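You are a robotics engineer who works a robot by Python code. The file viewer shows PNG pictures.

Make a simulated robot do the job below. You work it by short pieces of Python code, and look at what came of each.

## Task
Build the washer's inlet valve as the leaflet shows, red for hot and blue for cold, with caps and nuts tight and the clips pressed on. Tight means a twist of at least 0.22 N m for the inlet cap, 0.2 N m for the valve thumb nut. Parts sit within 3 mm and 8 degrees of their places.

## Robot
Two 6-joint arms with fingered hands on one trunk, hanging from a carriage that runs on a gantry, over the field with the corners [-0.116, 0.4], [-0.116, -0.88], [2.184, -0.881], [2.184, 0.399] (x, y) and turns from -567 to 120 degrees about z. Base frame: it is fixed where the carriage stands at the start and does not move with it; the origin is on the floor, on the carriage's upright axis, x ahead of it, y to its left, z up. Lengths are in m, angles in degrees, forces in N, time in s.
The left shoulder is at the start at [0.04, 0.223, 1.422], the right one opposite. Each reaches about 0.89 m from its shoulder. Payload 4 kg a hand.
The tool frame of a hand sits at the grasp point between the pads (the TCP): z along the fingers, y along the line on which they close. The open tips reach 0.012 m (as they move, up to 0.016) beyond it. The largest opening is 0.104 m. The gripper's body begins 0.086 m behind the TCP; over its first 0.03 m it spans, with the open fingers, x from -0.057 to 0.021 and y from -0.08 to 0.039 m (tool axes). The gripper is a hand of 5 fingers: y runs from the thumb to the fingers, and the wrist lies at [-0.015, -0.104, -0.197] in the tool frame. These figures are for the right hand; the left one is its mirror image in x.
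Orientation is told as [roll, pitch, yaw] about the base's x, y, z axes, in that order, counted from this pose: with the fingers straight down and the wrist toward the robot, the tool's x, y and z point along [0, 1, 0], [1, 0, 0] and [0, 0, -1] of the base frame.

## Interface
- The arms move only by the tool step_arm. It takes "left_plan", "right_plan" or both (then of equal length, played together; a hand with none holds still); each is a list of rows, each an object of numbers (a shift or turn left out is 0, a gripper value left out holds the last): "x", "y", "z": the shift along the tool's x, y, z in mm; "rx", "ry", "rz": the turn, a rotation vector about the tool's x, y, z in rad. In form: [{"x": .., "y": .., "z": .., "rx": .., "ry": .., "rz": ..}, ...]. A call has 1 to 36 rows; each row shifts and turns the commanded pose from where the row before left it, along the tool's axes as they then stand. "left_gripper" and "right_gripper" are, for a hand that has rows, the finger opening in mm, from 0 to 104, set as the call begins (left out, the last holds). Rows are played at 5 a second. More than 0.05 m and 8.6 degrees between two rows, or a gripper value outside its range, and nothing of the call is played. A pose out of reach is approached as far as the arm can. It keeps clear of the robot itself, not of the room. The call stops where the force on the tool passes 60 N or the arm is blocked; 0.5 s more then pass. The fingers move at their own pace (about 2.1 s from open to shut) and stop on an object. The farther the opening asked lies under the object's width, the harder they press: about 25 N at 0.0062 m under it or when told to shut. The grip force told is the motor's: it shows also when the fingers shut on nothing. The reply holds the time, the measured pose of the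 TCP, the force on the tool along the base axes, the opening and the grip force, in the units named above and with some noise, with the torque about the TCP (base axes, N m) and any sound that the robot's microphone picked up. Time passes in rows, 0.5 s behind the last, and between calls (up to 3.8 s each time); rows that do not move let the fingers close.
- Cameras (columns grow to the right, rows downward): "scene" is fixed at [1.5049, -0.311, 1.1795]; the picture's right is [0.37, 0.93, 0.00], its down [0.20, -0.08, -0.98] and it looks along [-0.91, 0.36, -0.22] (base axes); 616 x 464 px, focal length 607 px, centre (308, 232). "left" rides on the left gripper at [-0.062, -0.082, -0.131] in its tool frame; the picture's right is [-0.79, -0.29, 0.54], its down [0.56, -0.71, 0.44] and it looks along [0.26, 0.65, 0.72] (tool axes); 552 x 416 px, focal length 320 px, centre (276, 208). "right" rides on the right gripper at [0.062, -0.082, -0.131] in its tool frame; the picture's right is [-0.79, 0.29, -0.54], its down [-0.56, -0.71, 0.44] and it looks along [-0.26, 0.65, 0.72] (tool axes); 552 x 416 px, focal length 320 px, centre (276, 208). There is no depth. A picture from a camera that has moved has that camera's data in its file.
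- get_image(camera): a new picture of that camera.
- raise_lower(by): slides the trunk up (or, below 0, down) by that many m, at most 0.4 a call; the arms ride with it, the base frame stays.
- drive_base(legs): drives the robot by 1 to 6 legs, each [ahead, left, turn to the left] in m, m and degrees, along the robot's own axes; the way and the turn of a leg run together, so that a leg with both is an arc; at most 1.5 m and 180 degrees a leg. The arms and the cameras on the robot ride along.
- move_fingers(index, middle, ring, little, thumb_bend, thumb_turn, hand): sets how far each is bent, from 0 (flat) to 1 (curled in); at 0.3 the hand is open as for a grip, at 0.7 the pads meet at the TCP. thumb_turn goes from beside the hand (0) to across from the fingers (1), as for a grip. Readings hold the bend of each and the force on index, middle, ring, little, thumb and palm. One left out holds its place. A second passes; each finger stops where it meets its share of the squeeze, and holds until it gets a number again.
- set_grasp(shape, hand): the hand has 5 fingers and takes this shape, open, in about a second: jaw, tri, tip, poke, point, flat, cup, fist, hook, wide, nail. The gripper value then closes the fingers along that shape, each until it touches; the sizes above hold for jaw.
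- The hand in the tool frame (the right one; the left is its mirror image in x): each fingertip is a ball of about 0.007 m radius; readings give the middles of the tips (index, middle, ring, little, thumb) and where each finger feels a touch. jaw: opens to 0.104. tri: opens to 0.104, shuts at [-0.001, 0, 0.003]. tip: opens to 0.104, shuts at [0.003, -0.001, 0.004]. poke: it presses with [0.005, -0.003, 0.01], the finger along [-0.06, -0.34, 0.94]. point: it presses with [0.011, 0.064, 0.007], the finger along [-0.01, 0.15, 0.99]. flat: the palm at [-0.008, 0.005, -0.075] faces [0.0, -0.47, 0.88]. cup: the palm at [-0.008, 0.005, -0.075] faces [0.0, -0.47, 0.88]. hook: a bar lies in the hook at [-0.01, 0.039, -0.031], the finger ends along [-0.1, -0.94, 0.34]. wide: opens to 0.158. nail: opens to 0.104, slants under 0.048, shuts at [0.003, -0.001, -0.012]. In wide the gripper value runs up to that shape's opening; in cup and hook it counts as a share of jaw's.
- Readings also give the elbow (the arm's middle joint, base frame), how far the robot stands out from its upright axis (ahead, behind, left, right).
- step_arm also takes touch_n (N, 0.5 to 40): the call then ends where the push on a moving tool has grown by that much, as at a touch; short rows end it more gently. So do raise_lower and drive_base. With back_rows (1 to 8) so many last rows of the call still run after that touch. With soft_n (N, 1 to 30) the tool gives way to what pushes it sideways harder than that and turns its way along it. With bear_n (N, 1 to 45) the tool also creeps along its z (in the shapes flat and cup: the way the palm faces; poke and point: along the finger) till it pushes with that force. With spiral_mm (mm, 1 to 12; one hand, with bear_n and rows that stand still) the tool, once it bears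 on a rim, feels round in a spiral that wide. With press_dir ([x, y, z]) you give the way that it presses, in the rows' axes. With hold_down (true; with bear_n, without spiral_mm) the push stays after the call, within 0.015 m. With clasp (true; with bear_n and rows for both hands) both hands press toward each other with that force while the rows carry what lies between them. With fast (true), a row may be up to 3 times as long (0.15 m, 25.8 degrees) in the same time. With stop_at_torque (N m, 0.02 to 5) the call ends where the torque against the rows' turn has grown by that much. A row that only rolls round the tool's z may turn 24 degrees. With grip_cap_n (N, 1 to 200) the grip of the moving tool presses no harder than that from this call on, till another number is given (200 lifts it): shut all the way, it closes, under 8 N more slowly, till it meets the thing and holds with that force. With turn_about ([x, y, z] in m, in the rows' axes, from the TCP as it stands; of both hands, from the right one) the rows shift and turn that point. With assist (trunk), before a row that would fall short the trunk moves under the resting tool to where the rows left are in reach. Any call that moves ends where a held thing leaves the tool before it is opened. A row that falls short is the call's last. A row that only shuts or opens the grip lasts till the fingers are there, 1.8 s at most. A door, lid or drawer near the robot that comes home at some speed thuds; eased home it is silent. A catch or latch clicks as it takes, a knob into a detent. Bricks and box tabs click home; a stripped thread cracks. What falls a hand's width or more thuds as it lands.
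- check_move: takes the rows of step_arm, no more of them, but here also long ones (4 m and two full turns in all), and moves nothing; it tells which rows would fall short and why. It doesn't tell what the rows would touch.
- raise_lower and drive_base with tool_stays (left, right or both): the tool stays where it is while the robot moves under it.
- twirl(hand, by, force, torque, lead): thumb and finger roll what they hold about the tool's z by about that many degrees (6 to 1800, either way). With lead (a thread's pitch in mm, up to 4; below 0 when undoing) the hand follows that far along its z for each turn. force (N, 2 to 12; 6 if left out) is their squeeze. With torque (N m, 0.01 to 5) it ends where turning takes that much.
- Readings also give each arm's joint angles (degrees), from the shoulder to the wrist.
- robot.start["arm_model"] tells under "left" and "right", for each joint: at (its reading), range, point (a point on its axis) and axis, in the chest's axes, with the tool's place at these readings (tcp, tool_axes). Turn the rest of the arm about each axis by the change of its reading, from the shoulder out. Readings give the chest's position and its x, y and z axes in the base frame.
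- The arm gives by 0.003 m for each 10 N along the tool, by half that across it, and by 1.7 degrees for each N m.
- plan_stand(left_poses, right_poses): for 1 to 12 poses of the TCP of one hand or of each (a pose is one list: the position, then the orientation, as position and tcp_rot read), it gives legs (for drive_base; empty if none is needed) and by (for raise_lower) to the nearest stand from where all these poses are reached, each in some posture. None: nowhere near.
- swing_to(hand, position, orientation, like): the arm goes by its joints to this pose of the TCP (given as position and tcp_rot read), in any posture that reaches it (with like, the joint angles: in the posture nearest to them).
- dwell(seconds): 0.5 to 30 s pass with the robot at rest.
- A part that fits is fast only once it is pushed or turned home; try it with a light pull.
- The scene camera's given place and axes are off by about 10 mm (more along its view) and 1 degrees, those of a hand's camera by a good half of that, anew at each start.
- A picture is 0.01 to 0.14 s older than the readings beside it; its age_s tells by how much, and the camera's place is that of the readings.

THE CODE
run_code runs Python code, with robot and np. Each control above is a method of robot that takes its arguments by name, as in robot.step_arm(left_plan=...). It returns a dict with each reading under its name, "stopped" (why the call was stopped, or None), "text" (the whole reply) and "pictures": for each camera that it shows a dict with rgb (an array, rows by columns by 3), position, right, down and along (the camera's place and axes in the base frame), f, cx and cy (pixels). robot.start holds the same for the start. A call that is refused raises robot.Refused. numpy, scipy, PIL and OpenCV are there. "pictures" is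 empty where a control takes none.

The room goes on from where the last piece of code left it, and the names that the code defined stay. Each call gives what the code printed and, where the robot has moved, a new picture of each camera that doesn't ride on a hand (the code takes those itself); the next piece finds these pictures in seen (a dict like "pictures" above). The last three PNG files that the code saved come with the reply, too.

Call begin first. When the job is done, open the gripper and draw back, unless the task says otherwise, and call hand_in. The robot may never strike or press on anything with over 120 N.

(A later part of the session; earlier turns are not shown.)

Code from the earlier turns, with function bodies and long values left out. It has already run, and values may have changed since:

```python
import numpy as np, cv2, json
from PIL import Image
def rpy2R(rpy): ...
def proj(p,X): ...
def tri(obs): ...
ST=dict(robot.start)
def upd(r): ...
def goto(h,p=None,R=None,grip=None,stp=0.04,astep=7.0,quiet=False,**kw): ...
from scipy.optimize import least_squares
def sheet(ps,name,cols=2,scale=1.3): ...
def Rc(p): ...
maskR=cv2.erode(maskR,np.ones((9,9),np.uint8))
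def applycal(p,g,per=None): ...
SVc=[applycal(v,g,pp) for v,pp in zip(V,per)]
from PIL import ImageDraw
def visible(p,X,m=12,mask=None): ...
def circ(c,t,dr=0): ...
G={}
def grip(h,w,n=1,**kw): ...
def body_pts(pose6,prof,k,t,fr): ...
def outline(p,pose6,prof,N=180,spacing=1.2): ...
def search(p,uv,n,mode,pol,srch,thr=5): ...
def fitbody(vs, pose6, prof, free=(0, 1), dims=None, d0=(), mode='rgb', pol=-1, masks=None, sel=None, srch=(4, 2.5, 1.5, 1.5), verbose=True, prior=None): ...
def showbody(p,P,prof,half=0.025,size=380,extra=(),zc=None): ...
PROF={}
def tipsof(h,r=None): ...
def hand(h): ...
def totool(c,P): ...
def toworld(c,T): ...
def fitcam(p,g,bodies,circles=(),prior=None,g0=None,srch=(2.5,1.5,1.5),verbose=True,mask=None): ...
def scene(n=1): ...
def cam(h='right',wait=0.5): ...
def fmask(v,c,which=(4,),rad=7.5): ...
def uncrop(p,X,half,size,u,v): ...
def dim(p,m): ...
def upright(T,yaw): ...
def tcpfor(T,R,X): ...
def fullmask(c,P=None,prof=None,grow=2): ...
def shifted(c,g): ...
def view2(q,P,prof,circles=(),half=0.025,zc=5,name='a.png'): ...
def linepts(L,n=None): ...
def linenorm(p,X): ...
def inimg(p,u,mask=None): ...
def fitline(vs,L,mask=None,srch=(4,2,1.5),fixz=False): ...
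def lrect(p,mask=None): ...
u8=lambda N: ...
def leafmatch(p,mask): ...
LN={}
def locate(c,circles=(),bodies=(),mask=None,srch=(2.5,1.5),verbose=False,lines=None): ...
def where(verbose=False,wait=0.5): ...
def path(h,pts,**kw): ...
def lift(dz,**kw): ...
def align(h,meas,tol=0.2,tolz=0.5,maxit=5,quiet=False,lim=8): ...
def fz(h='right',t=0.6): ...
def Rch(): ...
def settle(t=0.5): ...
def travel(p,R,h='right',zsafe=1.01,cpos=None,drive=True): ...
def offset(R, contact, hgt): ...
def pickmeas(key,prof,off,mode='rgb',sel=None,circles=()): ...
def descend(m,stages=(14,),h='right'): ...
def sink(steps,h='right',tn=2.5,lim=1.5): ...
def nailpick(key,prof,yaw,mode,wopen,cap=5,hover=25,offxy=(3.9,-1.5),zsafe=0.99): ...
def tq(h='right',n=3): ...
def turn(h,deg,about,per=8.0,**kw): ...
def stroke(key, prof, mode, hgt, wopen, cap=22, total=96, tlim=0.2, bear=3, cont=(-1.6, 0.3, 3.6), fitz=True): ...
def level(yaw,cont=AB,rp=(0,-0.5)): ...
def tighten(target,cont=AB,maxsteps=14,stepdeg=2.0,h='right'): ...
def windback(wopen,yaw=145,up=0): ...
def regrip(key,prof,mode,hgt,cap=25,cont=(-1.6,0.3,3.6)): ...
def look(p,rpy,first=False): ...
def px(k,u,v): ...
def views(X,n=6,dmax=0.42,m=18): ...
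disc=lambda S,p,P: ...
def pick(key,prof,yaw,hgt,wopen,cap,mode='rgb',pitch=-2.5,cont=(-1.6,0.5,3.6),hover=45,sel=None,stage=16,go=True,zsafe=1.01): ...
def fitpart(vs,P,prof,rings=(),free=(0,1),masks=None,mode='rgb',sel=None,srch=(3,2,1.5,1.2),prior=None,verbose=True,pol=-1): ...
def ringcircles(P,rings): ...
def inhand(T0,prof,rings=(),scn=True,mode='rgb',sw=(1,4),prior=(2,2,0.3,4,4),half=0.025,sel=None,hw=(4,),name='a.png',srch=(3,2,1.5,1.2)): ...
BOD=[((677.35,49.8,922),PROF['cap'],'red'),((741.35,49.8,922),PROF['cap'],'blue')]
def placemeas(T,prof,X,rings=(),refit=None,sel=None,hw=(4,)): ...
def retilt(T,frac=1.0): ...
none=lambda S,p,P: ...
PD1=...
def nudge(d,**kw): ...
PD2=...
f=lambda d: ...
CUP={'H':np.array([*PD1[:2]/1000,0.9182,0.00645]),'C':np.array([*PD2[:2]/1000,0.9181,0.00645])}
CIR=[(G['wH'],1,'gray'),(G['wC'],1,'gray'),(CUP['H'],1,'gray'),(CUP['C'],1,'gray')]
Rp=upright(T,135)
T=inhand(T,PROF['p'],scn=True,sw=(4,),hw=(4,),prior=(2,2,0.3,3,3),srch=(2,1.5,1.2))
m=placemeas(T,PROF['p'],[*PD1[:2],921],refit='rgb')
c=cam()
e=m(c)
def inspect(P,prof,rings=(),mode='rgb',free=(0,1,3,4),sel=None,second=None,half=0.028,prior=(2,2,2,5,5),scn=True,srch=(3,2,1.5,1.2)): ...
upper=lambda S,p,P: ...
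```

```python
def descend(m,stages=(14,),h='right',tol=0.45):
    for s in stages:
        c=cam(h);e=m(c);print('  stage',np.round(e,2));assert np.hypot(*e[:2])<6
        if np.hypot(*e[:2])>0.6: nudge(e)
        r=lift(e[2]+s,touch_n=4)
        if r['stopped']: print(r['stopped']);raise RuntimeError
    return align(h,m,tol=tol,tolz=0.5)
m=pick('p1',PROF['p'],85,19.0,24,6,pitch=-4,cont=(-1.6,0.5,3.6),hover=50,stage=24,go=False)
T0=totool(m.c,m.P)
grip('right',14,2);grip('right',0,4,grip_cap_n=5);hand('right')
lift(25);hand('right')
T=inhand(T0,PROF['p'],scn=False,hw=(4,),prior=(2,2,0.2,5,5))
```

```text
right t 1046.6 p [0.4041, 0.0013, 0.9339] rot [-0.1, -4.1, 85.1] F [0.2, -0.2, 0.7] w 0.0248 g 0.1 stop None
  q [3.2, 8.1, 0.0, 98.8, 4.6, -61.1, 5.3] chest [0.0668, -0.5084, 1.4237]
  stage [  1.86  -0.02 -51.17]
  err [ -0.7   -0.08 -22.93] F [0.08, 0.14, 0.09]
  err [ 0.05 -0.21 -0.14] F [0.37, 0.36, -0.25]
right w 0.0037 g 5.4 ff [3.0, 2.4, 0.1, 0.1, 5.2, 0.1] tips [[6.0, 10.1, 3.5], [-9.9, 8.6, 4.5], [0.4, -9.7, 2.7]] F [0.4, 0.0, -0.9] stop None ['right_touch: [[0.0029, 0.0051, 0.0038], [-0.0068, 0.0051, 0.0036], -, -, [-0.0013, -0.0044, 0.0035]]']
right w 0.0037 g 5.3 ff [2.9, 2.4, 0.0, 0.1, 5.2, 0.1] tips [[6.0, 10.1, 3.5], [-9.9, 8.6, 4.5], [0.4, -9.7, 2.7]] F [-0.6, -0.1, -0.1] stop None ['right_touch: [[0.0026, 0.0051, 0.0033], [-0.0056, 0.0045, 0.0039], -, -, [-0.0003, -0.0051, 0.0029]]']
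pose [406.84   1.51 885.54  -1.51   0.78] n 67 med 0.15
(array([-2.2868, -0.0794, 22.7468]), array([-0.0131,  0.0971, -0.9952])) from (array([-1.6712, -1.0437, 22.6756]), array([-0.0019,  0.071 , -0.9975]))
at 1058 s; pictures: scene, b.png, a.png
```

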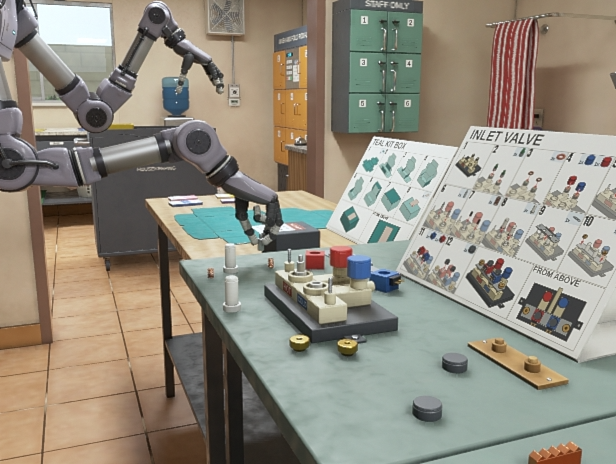

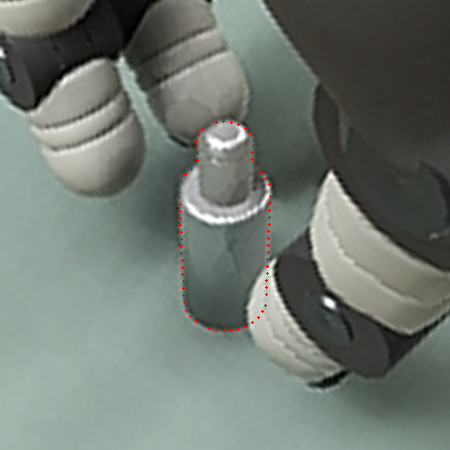

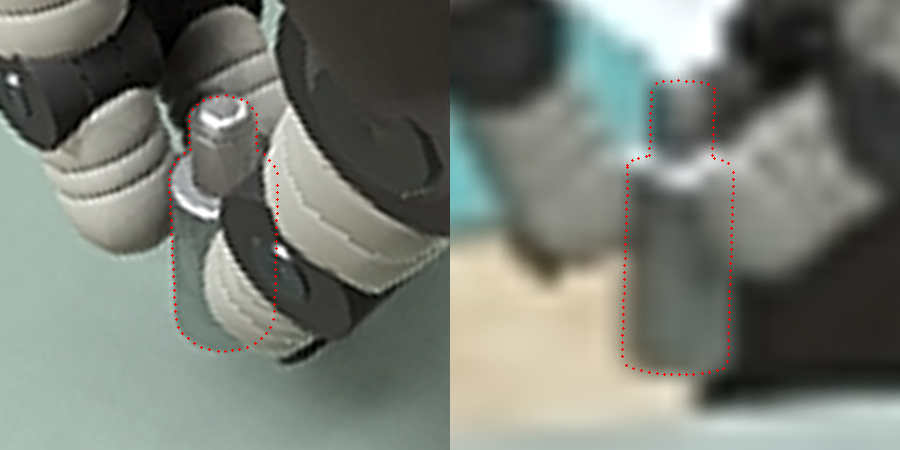

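```python
CIR=[(G['wH'],1,'gray'),(G['wC'],1,'gray'),(CUP['C'],1,'gray')]
Rp=upright(T,130)
travel(tcpfor(T,Rp,[*PD2[:2],950]),Rp,zsafe=1.01)
T=inhand(T,PROF['p'],scn=True,sw=(4,),hw=(4,),prior=(2,2,0.3,3,3),srch=(2,1.5,1.2))
m=placemeas(T,PROF['p'],[*PD2[:2],921],refit='rgb');c=cam();e=m(c);nudge(e);lift(e[2]+6);c,e=align('right',m,tol=0.35,tolz=0.7,maxit=6)
view2(m.q,m.P,PROF['p'],[CUP['C']],half=0.022,name='b.png');hand('right')
```

```text
right t 1068.8 p [0.7395, -0.0205, 0.9722] rot [-0.7, -5.2, 129.7] F [0.9, 0.5, -0.5] w 0.0035 g 4.6 stop None
  q [3.1, 13.0, 0.0, 110.4, 37.5, -77.5, -34.0] chest [0.4799, -0.4964, 1.4221]
pose [740.1  -17.3  948.88  -2.35  -0.05] n 105 med 0.24
(array([-2.381 , -0.0561, 22.8033]), array([-0.0388,  0.123 , -0.9916])) from (array([-2.2868, -0.0794, 22.7468]), array([-0.0131,  0.0971, -0.9952]))
  err [ 0.21  0.2  -6.02] F [0.06, -0.07, -0.33]
  err [-0.03  0.05 -0.26] F [0.4, 0.2, -0.21]
right w 0.0035 g 4.9 ff [3.5, 2.3, 0.0, 0.0, 5.1, 0.0] tips [[6.0, 10.1, 3.5], [-9.8, 8.6, 3.1], [-0.5, -10.3, 2.3]] F [0.2, 0.5, 0.5] stop None ['right_touch: [[0.0032, 0.005, 0.0043], [-0.0055, 0.005, 0.0026], -, -, [0.0006, -0.0049, 0.0033]]']
at 1073 s; pictures: scene, a.png, b.png
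```

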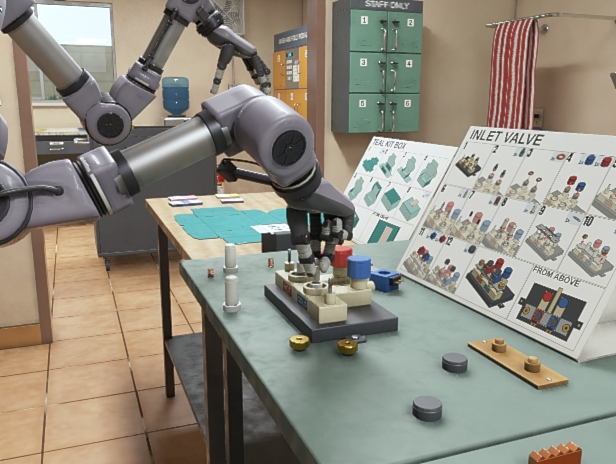

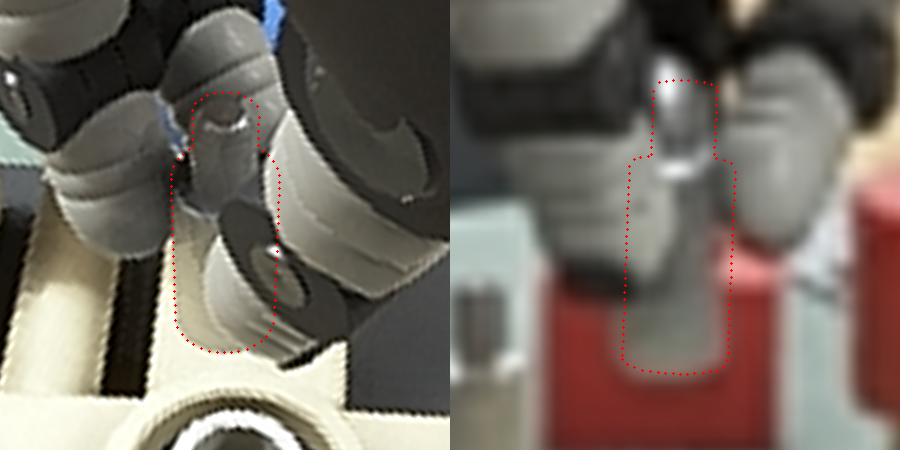

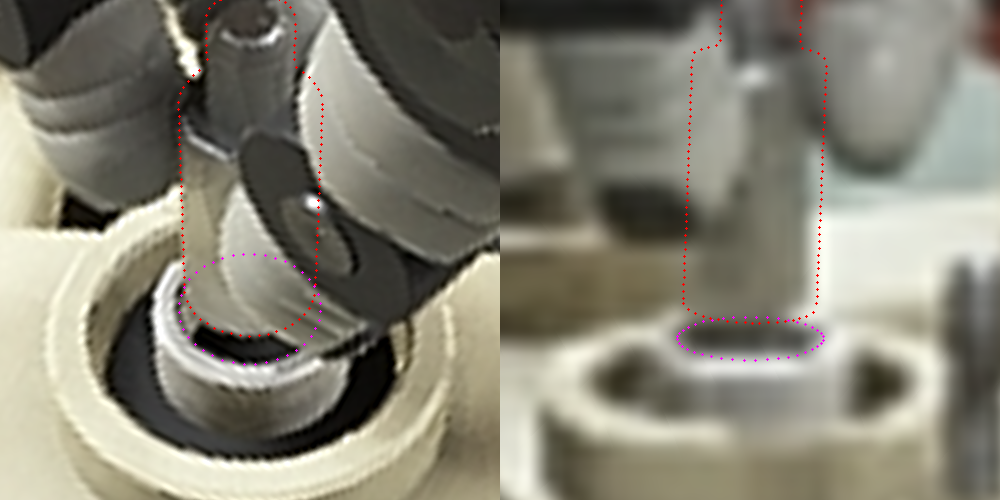

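```python
ok=sink((-4,-4,-3),tn=3,lim=0.9)
c=cam();e=m(c);print(m.P)
if m.P[2]<911.5:
    grip('right',24,3);hand('right');lift(12);lift(23)
    CIR=[(G['wH'],1,'gray'),(G['wC'],1,'gray')]
    PL2=inspect((*PD2[:2],909,0,0),PROF['p'],sel=upper,second=([0.765,-0.005,0.99],[0,0,95]))
else: view2(m.q,m.P,PROF['p'],[CUP['C']],half=0.025,name='b.png',zc=15)
```

```text
-4 None [0.7409, -0.0206, 0.9416] [ 0.05 -0.41 -0.15] [3.3, 2.5, 0.1, 0.0, 5.0, 0.1]
-4 None [0.7406, -0.0201, 0.9364] [ 0.12 -0.35 -0.33] [3.3, 2.5, 0.1, 0.0, 5.0, 0.0]
-3 None [0.7407, -0.0199, 0.9327] [-0.05  0.02 -0.28] [3.8, 2.2, 0.0, 0.0, 5.1, 0.0]
[741.432  -17.7779 910.481   -2.4595  -0.0068]
right w 0.0256 g 0.1 ff [0.1, 0.0, 0.0, 0.0, 0.0, 0.0] tips [[6.9, 20.1, 4.2], [-10.0, 18.8, 3.5], [0.0, -19.7, 2.1]] F [-0.4, -1.0, -0.7] stop None []
pose [740.95 -17.62 909.    -2.8   -0.35] n 101 med 0.28
at 1085 s; pictures: scene, a.png
```

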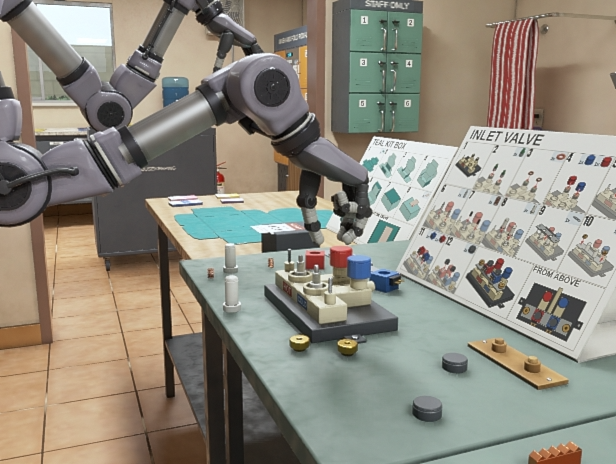

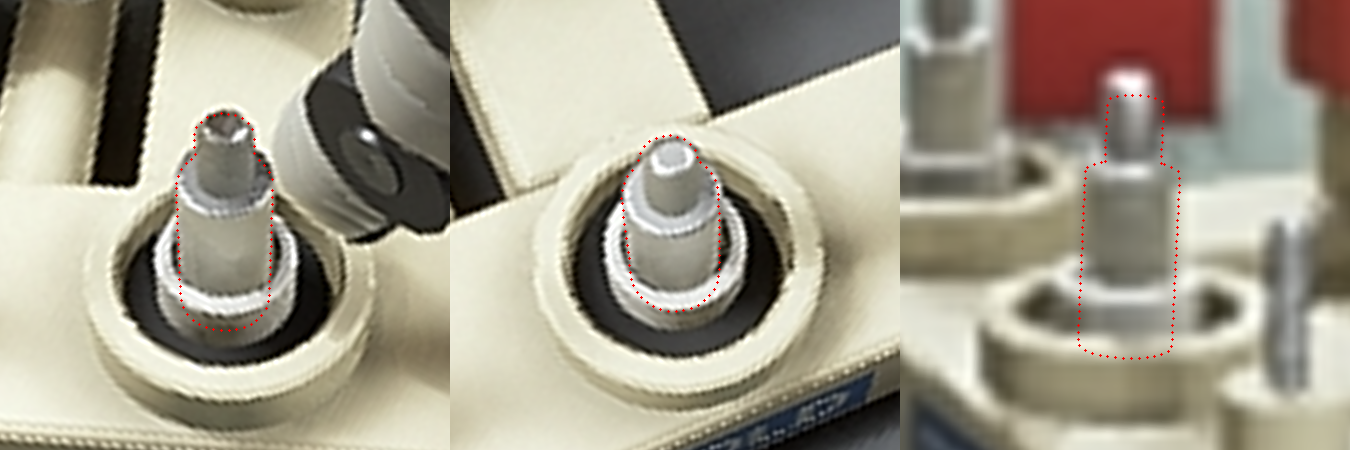

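```python
vs=list(inspect.vs)
for p,rpy in (([0.75,-0.0,0.99],[0,-12,165]),([0.69,-0.0,0.99],[0,-12,150]),([0.70,0.02,0.99],[0,-12,70])):
    goto('right',p,rpy,quiet=True);c=cam();vs.append(locate(c,CIR,BOD,verbose=True))
Sc=scene(4)
PROF['p']=[(0,22.6,5.88),(22.6,31.3,3.5),(31.3,33.5,2.2)]
sides=lambda S,p,P:(S[:,2]>0.02)&(S[:,2]<0.98)&((S[:,0]==1)|((S[:,0]==0)&(S[:,2]>0.55)))
ims=[];PL={}
for k,P in (('H',PD1),('C',PD2)):
    X_=np.r_[P[:2],930]/1000;v2=[v for v in vs if visible(v,X_,20,fullmask(v))]
    PL[k]=fitpart(v2+[Sc],(*P[:2],909,0,0),PROF['p'],masks=[fullmask(v) for v in v2]+[None],sel=sides,srch=(2,1.5,1.2))
    Q=fitpart(v2,PL[k],PROF['p'],masks=[fullmask(v) for v in v2],sel=sides,srch=(1.5,1.2),free=(0,1,3,4))
    ims+=[showbody(v,PL[k],PROF['p'],0.02,380,zc=22) for v in (v2*3)[:3]+[Sc]]
sheet(ims,'a.png',4,1)
```

```text
corr [0.14 0.1  0.22] rot [-0.085 -0.029 -0.066] edges 168 med 0.14 leaf 16 0.05
corr [ 0.29 -0.44 -0.5 ] rot [ 0.009 -0.015  0.107] edges 152 med 0.25 leaf 14 0.04
corr [0.12 0.53 0.31] rot [-0.042 -0.003  0.032] edges 192 med 0.23 leaf 83 0.04
pose [677.87 -17.25 909.     0.     0.  ] n 101 med 0.21
pose [677.83 -17.49 909.    -0.7    0.07] n 84 med 0.26
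pose [741.68 -17.59 909.     0.     0.  ] n 57 med 0.24
pose [742.55 -18.26 909.    -2.47  -3.15] n 42 med 0.32
at 1092 s; pictures: scene, a.png
```

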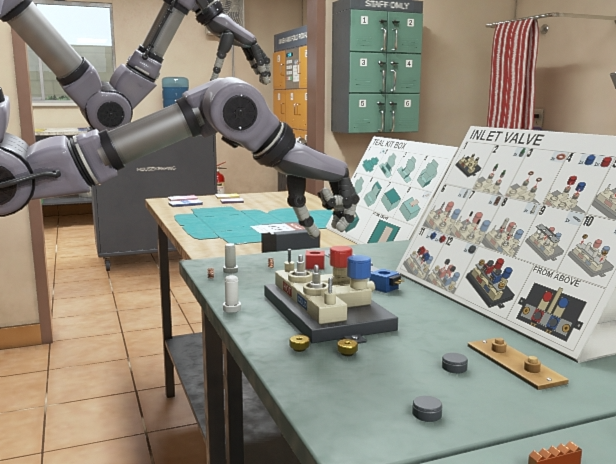

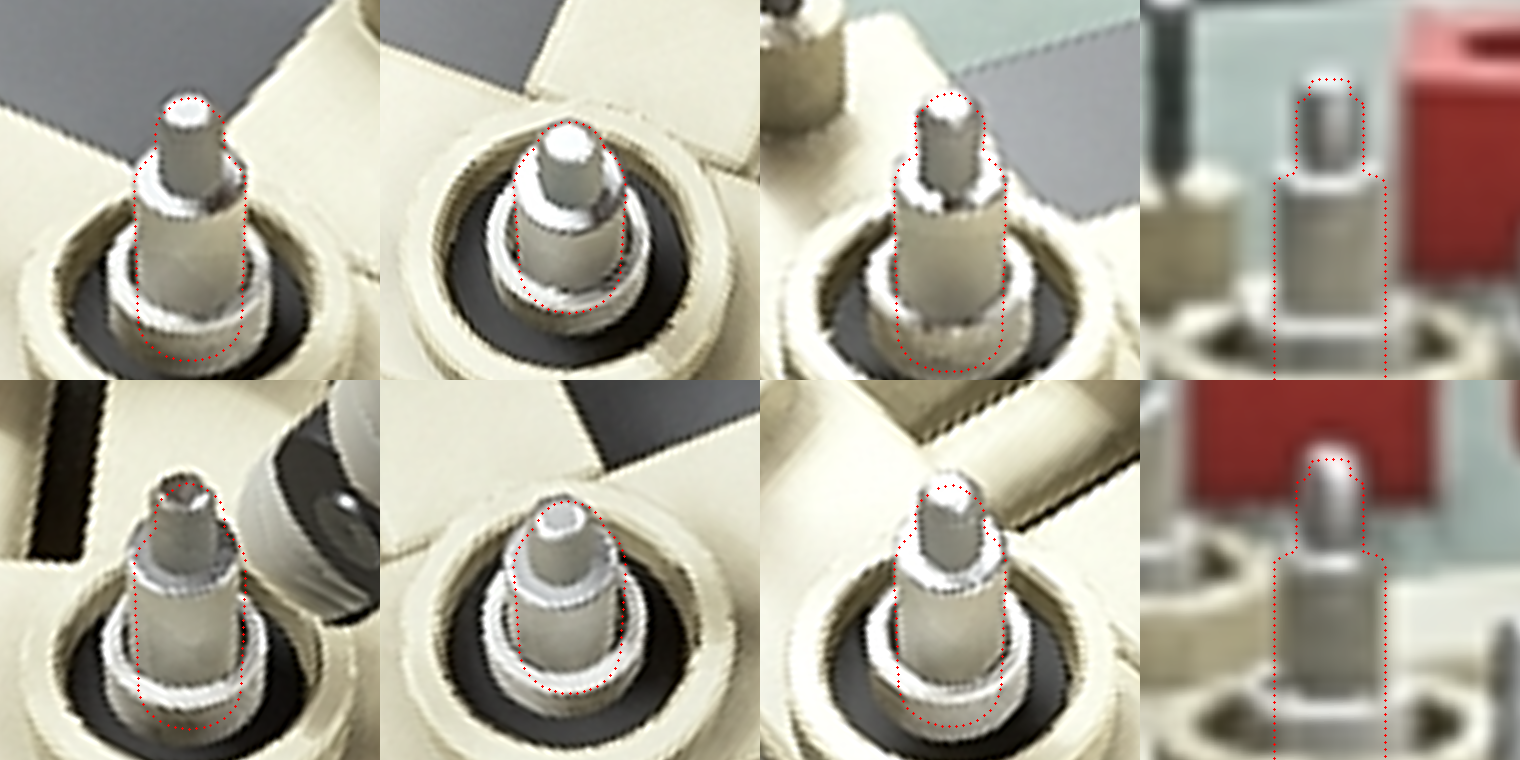

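```python
PIN={}
for k,P,pts in (('H',PD1,[(187,109),(187,143),(191,105)]),('C',PD2,[(181,112),(181,136),(190,110)])):
    X_=np.r_[P[:2],930]/1000;v2=[v for v in vs if visible(v,X_,20,fullmask(v))];v2=(v2*3)[:3];Xc=(PL[k][:3]+[0,0,22])/1000
    PIN[k],r_=tri([(v,*uncrop(v,Xc,0.02,380,*p)) for v,p in zip(v2,pts)]);print(k,PIN[k]*1000,r_)
PROF['k']=[(0,15.7,5.6)]
m=pick('k1',PROF['k'],85,11.5,24,4,mode='yellow',pitch=-4,cont=(-1.6,0.5,3.6),hover=45,stage=18,go=False)
f=lambda d:[(0,d[0],d[1])]
Pq,d=fitbody([m.c],m.P,f,d0=(15.7,5.6),masks=fmask(m.c,m.c,(0,1,4)),srch=(2,1.5,1.2),mode='yellow')
sheet([showbody(m.c,Pq,f(d),0.018,550,[(*Pq[:2]/1000,0.8757,0.0042)])],'b.png',2,1)
```

```text
H [677.5155 -17.1231 942.6465] [0.2, 0.2, 0.1]
C [740.8873 -16.9704 943.2753] [0.2, 0.2, 0.0]
right t 1101.3 p [0.4419, 0.0094, 0.9188] rot [0.0, -4.1, 85.0] F [0.1, 0.3, 0.2] w 0.0256 g 0.0 stop None
  q [3.5, 10.7, 0.0, 94.8, 7.0, -57.3, 5.6] chest [0.0892, -0.5025, 1.4256]
  stage [  0.12  -1.38 -43.93]
  err [ -0.56   0.3  -19.07] F [0.18, -0.01, 0.12]
  err [-0.78  0.11  0.67] F [-0.11, 0.14, 0.06]
  err [ 0.28  0.19 -0.56] F [0.07, -0.3, -0.32]
  err [ 0.23  0.17 -0.56] F [0.06, 0.13, -0.09]
  err [ 0.54  0.56 -0.15] F [0.17, 0.21, 0.15]
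  err [ 0.62  0.61 -0.14] F [-0.27, -0.04, -0.44]
pose [445.12  10.01 860.     0.     0.  ] dims [15.19  5.84] views 1 n 74 med 0.09
at 1113 s; pictures: scene, b.png
```

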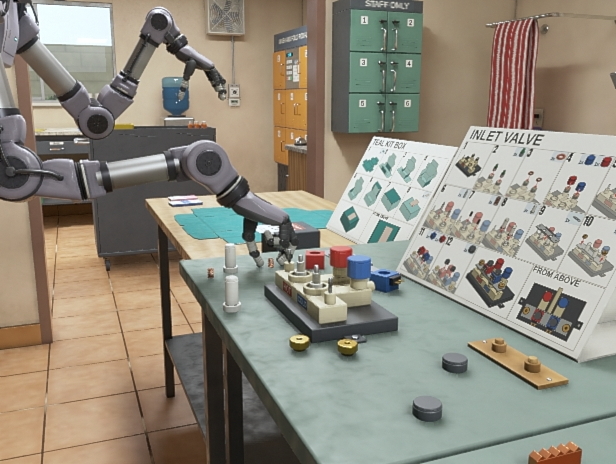

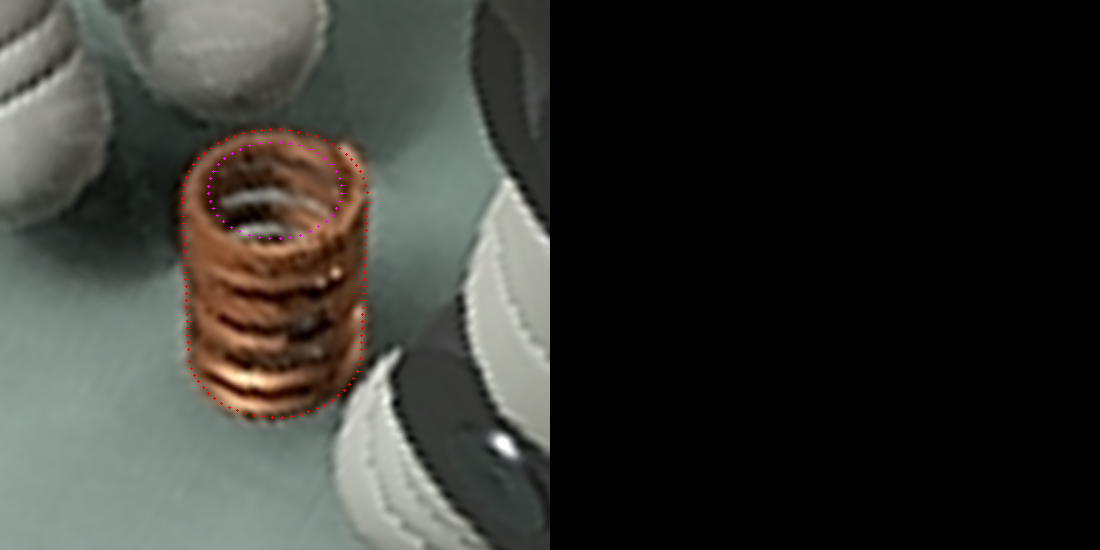

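```python
PROF['k']=[(0,15.3,5.83)]
m=pickmeas('k1',PROF['k'],offset(rpy2R([0,-4,85]),(-1.6,0.5,3.6),11.5),mode='yellow')
def raw(legs): return upd(robot.drive_base(legs=[[l[1]/1000,-l[0]/1000,0.0] for l in legs]))
e0=m(cam())
for legs in ([(1,0)],[(1,0)],[(-1,0)],[(-1,0)],[(0.7,0)],[(-0.7,0)],[(1.5,0.4)],[(-1.5,0.4)],[(1.5,-0.4)],[(-1.5,-0.4)],[(0,1)],[(0,-1)],[(2,2),(-1.6,-1.6)],[(2,2),(-2.4,-2.4)],[(-2,0),(2,0.5)],[(2,0),(-2,-0.5)]):
    raw(legs);e1=m(cam());print(legs,'sum',np.round(np.sum(legs,0),2),'moved',np.round((e0-e1)[:2],2),ST['chest position'][:2]);e0=e1
print(e0)
```

```text
[(1, 0)] sum [1 0] moved [ 1.05 -0.03] [0.0909, -0.5052]
[(1, 0)] sum [1 0] moved [1.35 0.47] [0.0909, -0.5041]
[(-1, 0)] sum [-1  0] moved [-1.15 -0.21] [0.09, -0.5036]
[(-1, 0)] sum [-1  0] moved [-1.1  -0.04] [0.0884, -0.5049]
[(0.7, 0)] sum [0.7 0. ] moved [-0.01 -0.  ] [0.0884, -0.5049]
[(-0.7, 0)] sum [-0.7  0. ] moved [-0.    0.02] [0.0884, -0.5049]
[(1.5, 0.4)] sum [1.5 0.4] moved [1.2  0.25] [0.0893, -0.5038]
[(-1.5, 0.4)] sum [-1.5  0.4] moved [-0.8   0.31] [0.0891, -0.5041]
[(1.5, -0.4)] sum [ 1.5 -0.4] moved [ 0.66 -0.56] [0.0899, -0.5041]
[(-1.5, -0.4)] sum [-1.5 -0.4] moved [-1.2  -0.22] [0.0901, -0.5039]
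[(0, 1)] sum [0 1] moved [0.08 1.2 ] [0.089, -0.5031]
[(0, -1)] sum [ 0 -1] moved [ 0.64 -0.33] [0.0887, -0.5037]
[(2, 2), (-1.6, -1.6)] sum [0.4 0.4] moved [0.95 0.48] [0.0911, -0.5038]
[(2, 2), (-2.4, -2.4)] sum [-0.4 -0.4] moved [-0.8  -0.91] [0.0896, -0.5038]
[(-2, 0), (2, 0.5)] sum [0.  0.5] moved [-0.28  0.12] [0.0893, -0.5038]
[(2, 0), (-2, -0.5)] sum [ 0.  -0.5] moved [ 0.31 -0.03] [0.0895, -0.5038]
[-0.0528  0.291   0.5955]
at 1134 s; pictures: scene
```

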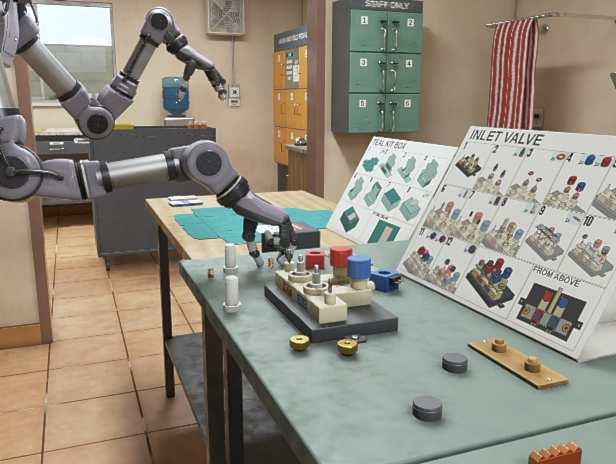

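```python
def nudge(d,**kw):
    ax=np.array(ST['chest axes'],float);d=np.array([d[0],d[1],0.])/1000
    v=np.array([ax[0]@d,ax[1]@d]);n=np.linalg.norm(v)
    if n<0.00105:
        u=v/(n+1e-12);w=np.array([-u[1],u[0]])*np.sqrt(0.00108**2-n*n/4);legs=[v/2+w,v/2-w]
    else: legs=[v]
    for l in legs: r=upd(robot.drive_base(legs=[[float(l[0]),float(l[1]),0.0]],**kw))
    return r
c=cam();m(c);T0=totool(m.c,m.P)
grip('right',14,2);grip('right',0,4,grip_cap_n=4);hand('right')
c=cam();sheet([showbody(c,toworld(c,T0),PROF['k'],0.02,450)],'b.png',2,1)
lift(25);hand('right')
T=inhand(T0,PROF['k'],scn=False,hw=(4,),prior=(2,2,0.2,5,5),mode='yellow',half=0.02)
```

```text
right w 0.0048 g 3.8 ff [1.8, 2.8, 0.1, 0.1, 4.2, 0.0] tips [[6.4, 10.1, 3.8], [-9.7, 9.6, 3.4], [0.4, -10.4, 3.7]] F [0.1, 0.2, -0.3] stop None ['right_touch: [[0.0024, 0.0053, 0.0035], [-0.0051, 0.0061, 0.0034], -, -, [-0.0019, -0.0044, 0.0033]]']
right w 0.0048 g 3.4 ff [1.8, 2.8, 0.0, 0.1, 4.1, 0.0] tips [[6.4, 10.1, 3.8], [-9.7, 9.6, 3.4], [0.4, -10.4, 3.7]] F [0.0, 0.1, -1.4] stop None ['right_touch: [[0.0027, 0.0061, 0.0028], [-0.0062, 0.0062, 0.0027], -, -, [-0.0027, -0.004, 0.0037]]']
pose [446.64  11.28 884.87  -3.45   0.46] n 46 med 0.17
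(array([-3.1349,  1.2206, 14.5759]), array([-0.0027,  0.132 , -0.9913])) from (array([-1.5575,  0.0516, 14.5044]), array([ 0.0003,  0.0721, -0.9974]))
at 1139 s; pictures: scene, b.png, a.png
```

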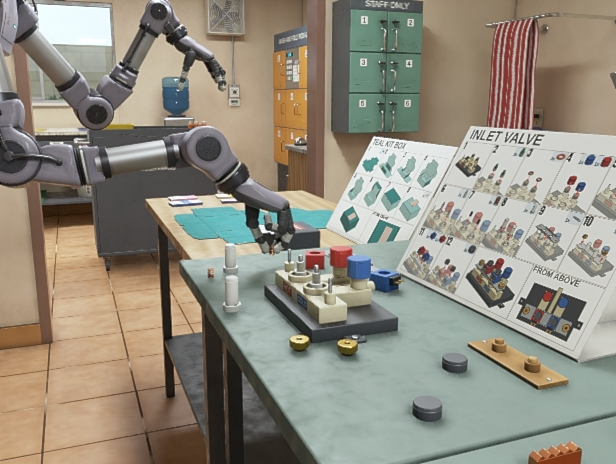

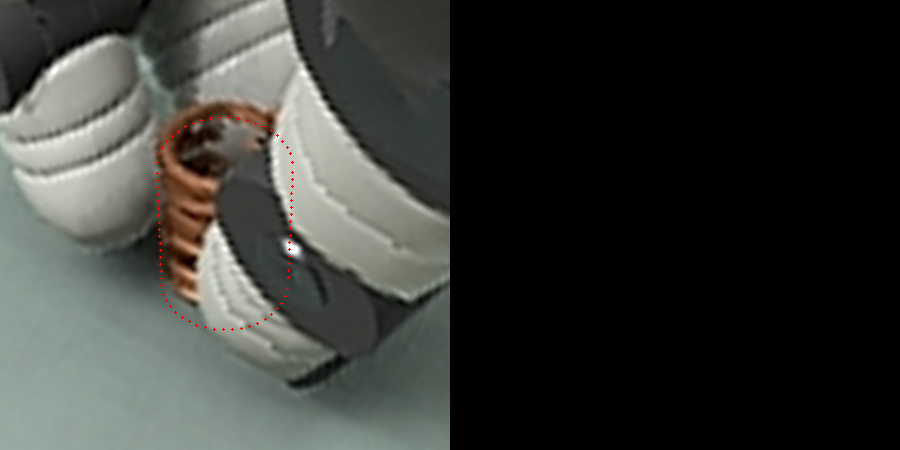

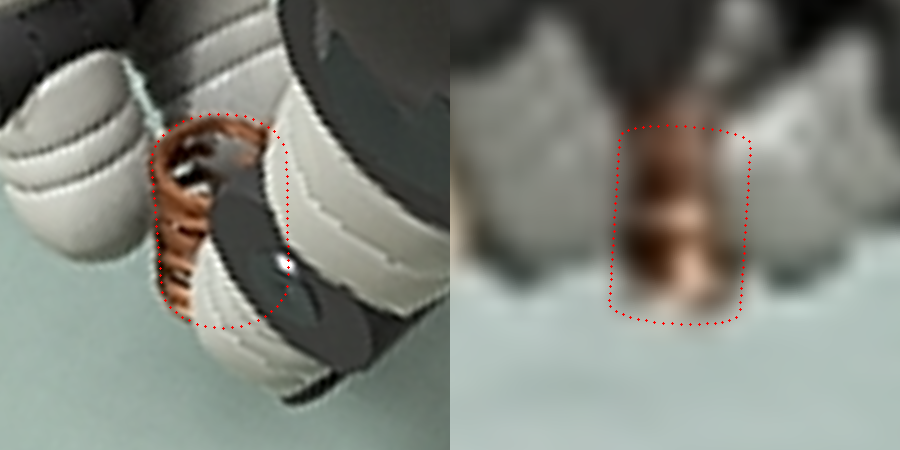

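```python
T=(np.array([-2.9,0.9,14.3]),np.array([0.0,0.11,-0.994]))
Rp=upright(T,100)
XH=np.array([677.6,-17.15]);XC=np.array([741.0,-17.1])
travel(tcpfor(T,Rp,[*XH,956]),Rp,zsafe=1.0)
T=inhand(T,PROF['k'],scn=True,sw=(1,4),hw=(4,),prior=(2,2,1,3,3),mode='yellow',half=0.02,srch=(2,1.5,1.2))
m=placemeas(T,PROF['k'],[*XH,945.5]);c,e=align('right',m,tol=0.25,tolz=0.6,maxit=6)
view2(m.q,m.P,PROF['k'],[(*XH/1000,0.943,0.0022),(*XH/1000,0.932,0.0059)],half=0.022,name='b.png',zc=0);hand('right')
```

```text
right t 1148.0 p [0.6755, -0.0196, 0.9693] rot [-0.1, -6.3, 100.0] F [0.0, -1.2, -0.5] w 0.005 g 4.1 stop None
  q [3.5, 9.8, 0.0, 106.6, 16.4, -67.0, -8.5] chest [0.37, -0.5314, 1.4214]
pose [677.   -18.11 956.02  -0.94   0.91] n 57 med 0.21
(array([-2.1821,  0.0047, 13.381 ]), array([-0.021 ,  0.123 , -0.9922])) from (array([-2.9,  0.9, 14.3]), array([ 0.   ,  0.11 , -0.994]))
  err [  0.57   0.92 -10.53] F [-0.25, -0.17, 0.06]
  err [ 0.47 -0.32  0.5 ] F [-0.27, 0.0, 0.24]
  err [-0.63 -0.61  1.14] F [0.23, -0.21, -0.07]
  err [ 0.62  0.88 -0.7 ] F [-0.19, 0.12, 0.47]
  err [-0.61 -0.37  0.47] F [-0.2, -0.15, -0.08]
  err [ 0.36 -0.3   0.54] F [-0.23, 0.3, 0.31]
  err [-0.77 -0.68  1.26] F [0.03, -0.19, -0.17]
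right w 0.0039 g 3.9 ff [1.9, 3.3, 0.0, 0.0, 4.1, 0.1] tips [[5.6, 9.1, 3.6], [-9.5, 8.9, 3.7], [0.3, -9.6, 3.4]] F [0.6, -0.9, -0.2] stop None ['right_touch: [[0.001, 0.006, 0.0048], [-0.0059, 0.0043, 0.0035], -, -, [-0.0005, -0.0038, 0.0028]]']
at 1162 s; pictures: scene, a.png, b.png
```

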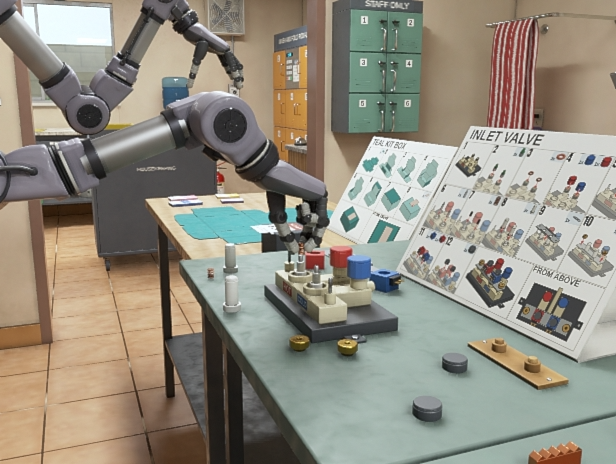

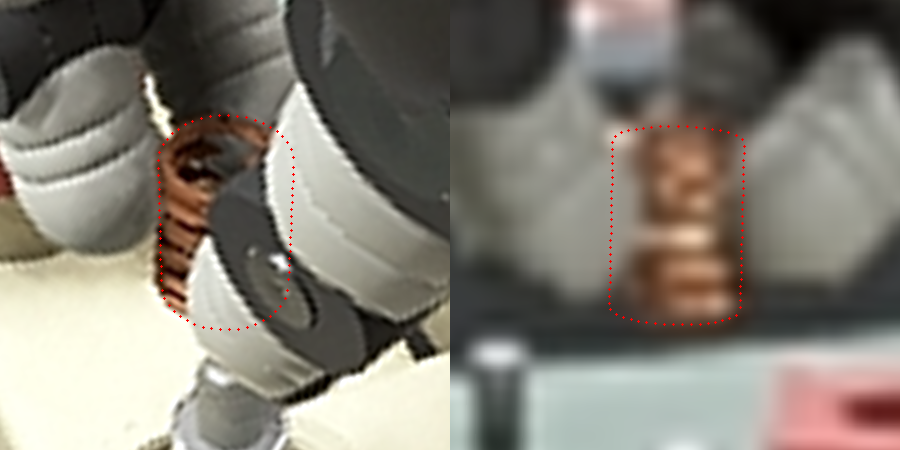

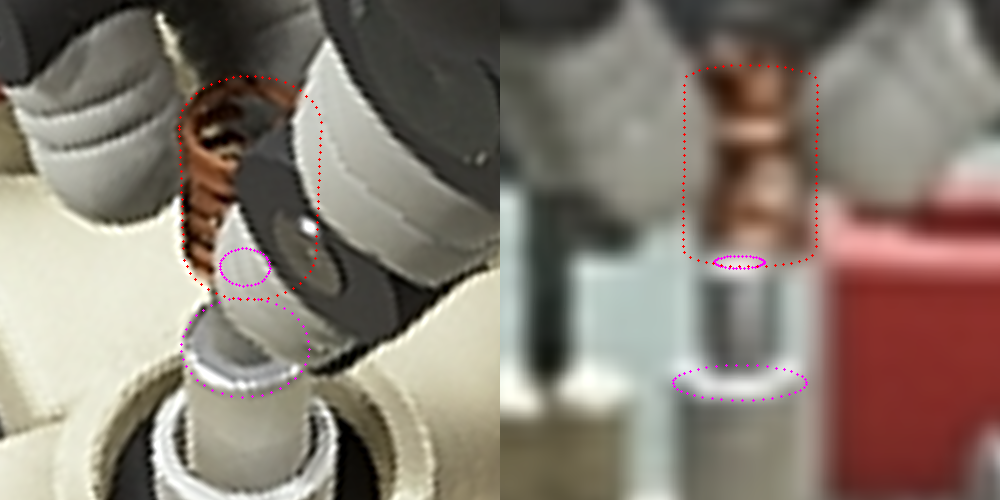

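```python
for i in range(2):
    c=cam();e=m(c);locate(c,CIR,BOD,mask=m.mk,verbose=True);print(e,c['pf']*1000)
nudge(e*1.0);
for i in range(2):
    c=cam();e=m(c);locate(c,CIR,BOD,mask=m.mk,verbose=True);print(e,c['pf']*1000)
view2(m.q,m.P,PROF['k'],[(*XH/1000,0.943,0.0022),(*XH/1000,0.932,0.0059)],half=0.022,name='b.png',zc=0);sheet([dim(c,m.mk)],'a.png',1,1.3)
```

```text
corr [ 1.23  0.68 -1.27] rot [ 0.266  0.035 -0.002] edges 156 med 0.37 leaf 69 0.07
[-0.7514 -0.7205  1.2619] [675.2183 -18.9887 958.8057]
corr [ 1.22  0.59 -1.19] rot [ 0.256  0.026 -0.007] edges 155 med 0.36 leaf 69 0.06
[-0.7475 -0.6067  1.1718] [675.2179 -19.0026 958.8076]
corr [-0.27  0.42 -0.53] rot [ 0.083 -0.06   0.01 ] edges 156 med 0.26 leaf 70 0.05
[0.5503 0.8956 0.154 ] [675.3983 -20.3036 959.1712]
corr [-0.21  0.39 -0.55] rot [ 0.082 -0.054  0.007] edges 155 med 0.26 leaf 70 0.05
[0.5533 0.9332 0.1759] [675.3335 -20.3064 959.1679]
at 1165 s; pictures: scene, b.png, a.png
```

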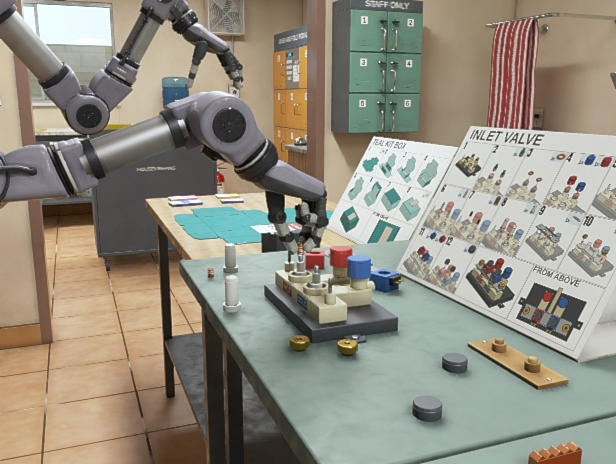

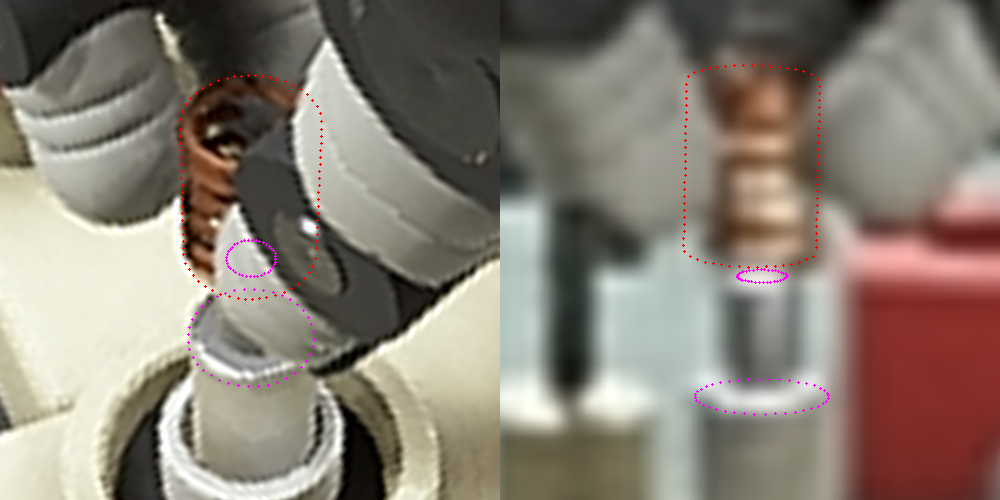

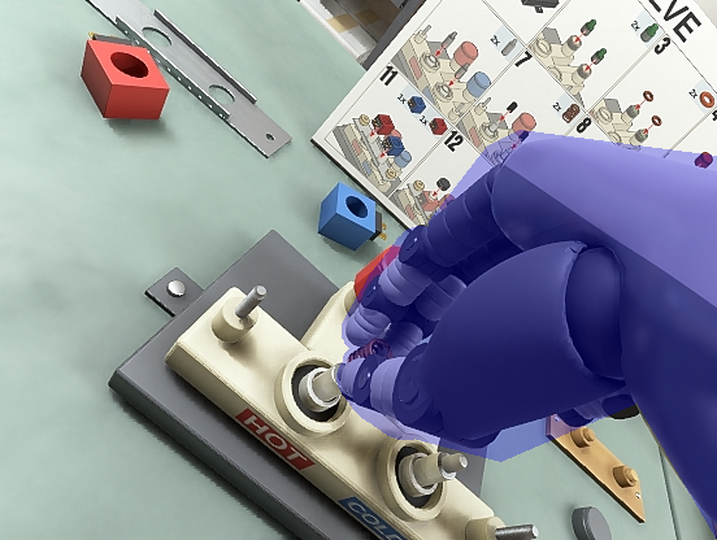

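```python
allv=[p for p in SVc if np.linalg.norm(p['position']-[0.71,0,0.9])<0.42]
cp=lambda p:p['position']*1000
LN['yF']=fitline([p for p in allv if cp(p)[1]<-60],('x',-37.8,880,625,795),maskR,fixz=True)
LN['yLtop']=fitline([p for p in allv if cp(p)[0]>660],('y',617,904,-34,-2),maskR)
LN['yRbot']=fitline([p for p in allv if cp(p)[0]>830],('y',802,880,-34,-2),maskR,fixz=True)
LN['yRtop']=fitline([p for p in allv if cp(p)[0]<790],('y',802,904,-34,-2),maskR)
LN['bLtop']=fitline([p for p in allv if cp(p)[0]>640],('y',605.5,879.3,20,70),maskR,fixz=True)
LN['bFbot']=fitline([p for p in allv if cp(p)[1]<-75],('x',-52,860,612,808),maskR,fixz=True)
LINES=[(('x',76.2,879.3,612,655),None),(('x',76.2,879.3,765,808),None),(LN['yBL'],None),(LN['yBR'],None),(LN['yF'],lambda c:c[1]<-55),(LN['yLtop'],lambda c:c[0]>635),(LN['yRtop'],lambda c:c[0]<785),(LN['yRbot'],lambda c:c[0]>820),(LN['bLtop'],lambda c:c[0]>620)]
def locate(c,circles=(),bodies=(),mask=None,srch=(2.5,1.5,1.0),verbose=False,lines=None,draw=None):
    lines=LINES if lines is None else lines
    if mask is None: mask=fullmask(c)
    X3,uv=leafmatch(c,mask);g=np.zeros(6);prior=np.array([np.radians(0.07)]*3+[0.0006]*3)
    for it,sr in enumerate((None,)+tuple(srch)):
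        q=applycal(c,g);XS=[np.zeros((0,3))];MS=[np.zeros((0,2))];NS=[np.zeros((0,2))]
        def add(X,u,n,mode,pol):
            ok=inimg(q,u,mask)&(((X-q['position'])@q['along'])>0.03)
            if ok.sum()<3: return
            m,o2=search(q,u[ok],n[ok],mode,pol,sr,8);XS.append(X[ok][o2]);MS.append(m[o2]);NS.append(n[ok][o2])
        if sr is None and len(X3)<6: continue
        if sr is not None:
            for P,prof,mode in bodies:
                P=np.array(list(P)+[0]*(5-len(P)),float)
                if not visible(q,P[:3]/1000,-10): continue
                S=outline(q,P,prof,spacing=4);add(body_pts(P,prof,S[:,0].astype(int),S[:,1],S[:,2]),S[:,5:7],S[:,3:5],mode,-1)
            for cc,pol,mode,*arc in circles:
                a0=np.arctan2(q['position'][1]-cc[1],q['position'][0]-cc[0]);w=np.radians(arc[0] if arc else 180)
                t=a0+np.linspace(-w,w,int(w*11)+8,endpoint=False);X=circ(cc,t);u=proj(q,X);tg=proj(q,circ(cc,t+1e-3))-u
                n=np.c_[tg[:,1],-tg[:,0]];n/=np.linalg.norm(n,axis=1)[:,None];n*=np.sign(((u-proj(q,cc[:3]))*n).sum(1))[:,None];add(X,u,n,mode,pol)
            for L,cond in lines:
                if cond is not None and not cond(q['position']*1000): continue
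                X=linepts(L);u,n=linenorm(q,X);add(X,u,n,'rgb',0)
        X=np.concatenate(XS);M=np.concatenate(MS);N=np.concatenate(NS)
        def res(x):
            qq=applycal(c,x/1000);e=np.r_[((proj(qq,X)-M)*N).sum(1),(proj(qq,X3)-uv).ravel()]
            return np.r_[np.sign(e)*0.4*np.sqrt(np.log1p((e/0.4)**2)),x/1000/prior*0.6]
        s=least_squares(res,g*1000);g=s.x/1000
    q=shifted(c,g);q['corr']=(q['pf']-c['pf'])*1000;q['nl']=len(X3)
    e=((proj(q,X)-M)*N).sum(1)
    if verbose: print('corr',np.round(q['corr'],2),'rot',np.round(np.degrees(g[:3]),3),'edges',len(X),'med',np.round(np.median(np.abs(e)),2) if len(X) else None,'leaf',len(X3))
    if draw:
        im=Image.fromarray(c['rgb']).resize((1104,832),Image.LANCZOS);d=ImageDraw.Draw(im)
        for u,n,ee in zip(proj(q,X),N,e): d.line([tuple(2*u),tuple(2*(u-n*ee*10))],fill=(255,0,0));d.point(tuple(2*u),fill=(0,0,255))
        im.save(draw)
    return q
CIR=[(G['wH'],1,'gray',75),(G['wC'],1,'gray',75)]
c=cam();e=m(c);locate(c,CIR,BOD,mask=m.mk,verbose=True,draw='a.png');print(e)
```

```text
x [-37.34 880.   625.   795.  ] 5 240 0.23
y [615.73 903.47 -34.    -2.  ] 5 47 0.13
y [802.68 880.   -34.    -2.  ] 5 58 0.13
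y [802.81 904.96 -34.    -2.  ] 3 28 0.02
y [605.69 879.3   20.    70.  ] 7 129 0.38
x [-52.73 860.   612.   808.  ] 5 303 0.12
corr [-0.22  0.35 -0.33] rot [ 0.033 -0.048 -0.015] edges 151 med 0.16 leaf 70
[ 0.5457  0.9815 -0.0376]
at 1166 s; pictures: scene, a.png
```

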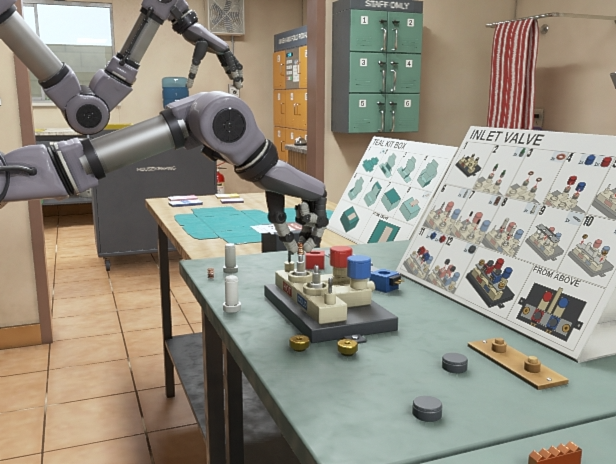

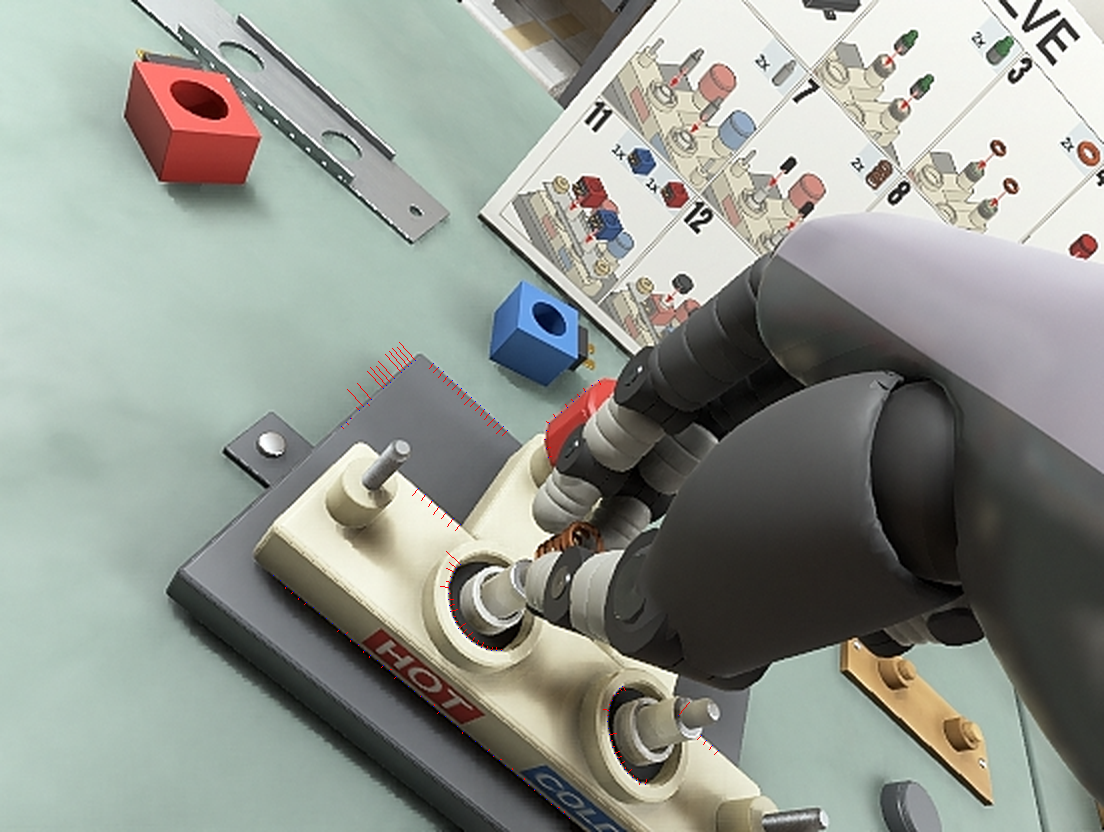

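```python
LINES=LINES[:-1]
c,e=align('right',m,tol=0.35,tolz=0.8,maxit=3)
view2(m.q,m.P,PROF['k'],[(*XH/1000,0.943,0.0022),(*XH/1000,0.932,0.0059)],half=0.022,name='a.png',zc=0)
ok=sink((-3,-3,-3),tn=2.5,lim=0.8)
c=cam();e=m(c);print(m.P)
view2(m.q,m.P,PROF['k'],[(*XH/1000,0.932,0.0059)],half=0.022,name='b.png',zc=0);hand('right')
```

```text
err [ 0.62  1.01 -0.13] F [-0.21, -0.27, -0.09]
  err [ 0.62 -0.06 -0.1 ] F [-0.1, -0.18, 0.08]
  err [ 0.63  0.01 -0.09] F [0.12, 0.0, 0.23]
  err [ 0.6  -0.   -0.01] F [0.03, 0.01, -0.29]
-3 None [0.6756, -0.0186, 0.9559] [-0.06  0.23 -0.11] [2.0, 3.4, 0.0, 0.0, 4.4, 0.0]
-3 None [0.675, -0.0191, 0.9536] [ 0.22 -0.01 -0.04] [2.0, 3.3, 0.0, 0.0, 4.3, 0.0]
-3 None [0.6755, -0.0192, 0.9511] [-0.03 -0.03 -0.37] [2.0, 3.3, 0.0, 0.1, 4.3, 0.0]
[676.9321 -17.0458 937.0546  -0.9938   0.9015]
right w 0.0039 g 4.0 ff [2.0, 3.3, 0.0, 0.0, 4.3, 0.1] tips [[5.6, 9.1, 3.6], [-9.5, 8.9, 3.7], [0.3, -9.6, 3.4]] F [-0.3, -0.3, 0.9] stop None ['right_touch: [[0.0015, 0.0063, 0.0034], [-0.0059, 0.0052, 0.0033], -, -, [-0.0011, -0.0043, 0.003]]']
at 1176 s; pictures: scene, a.png, b.png
```

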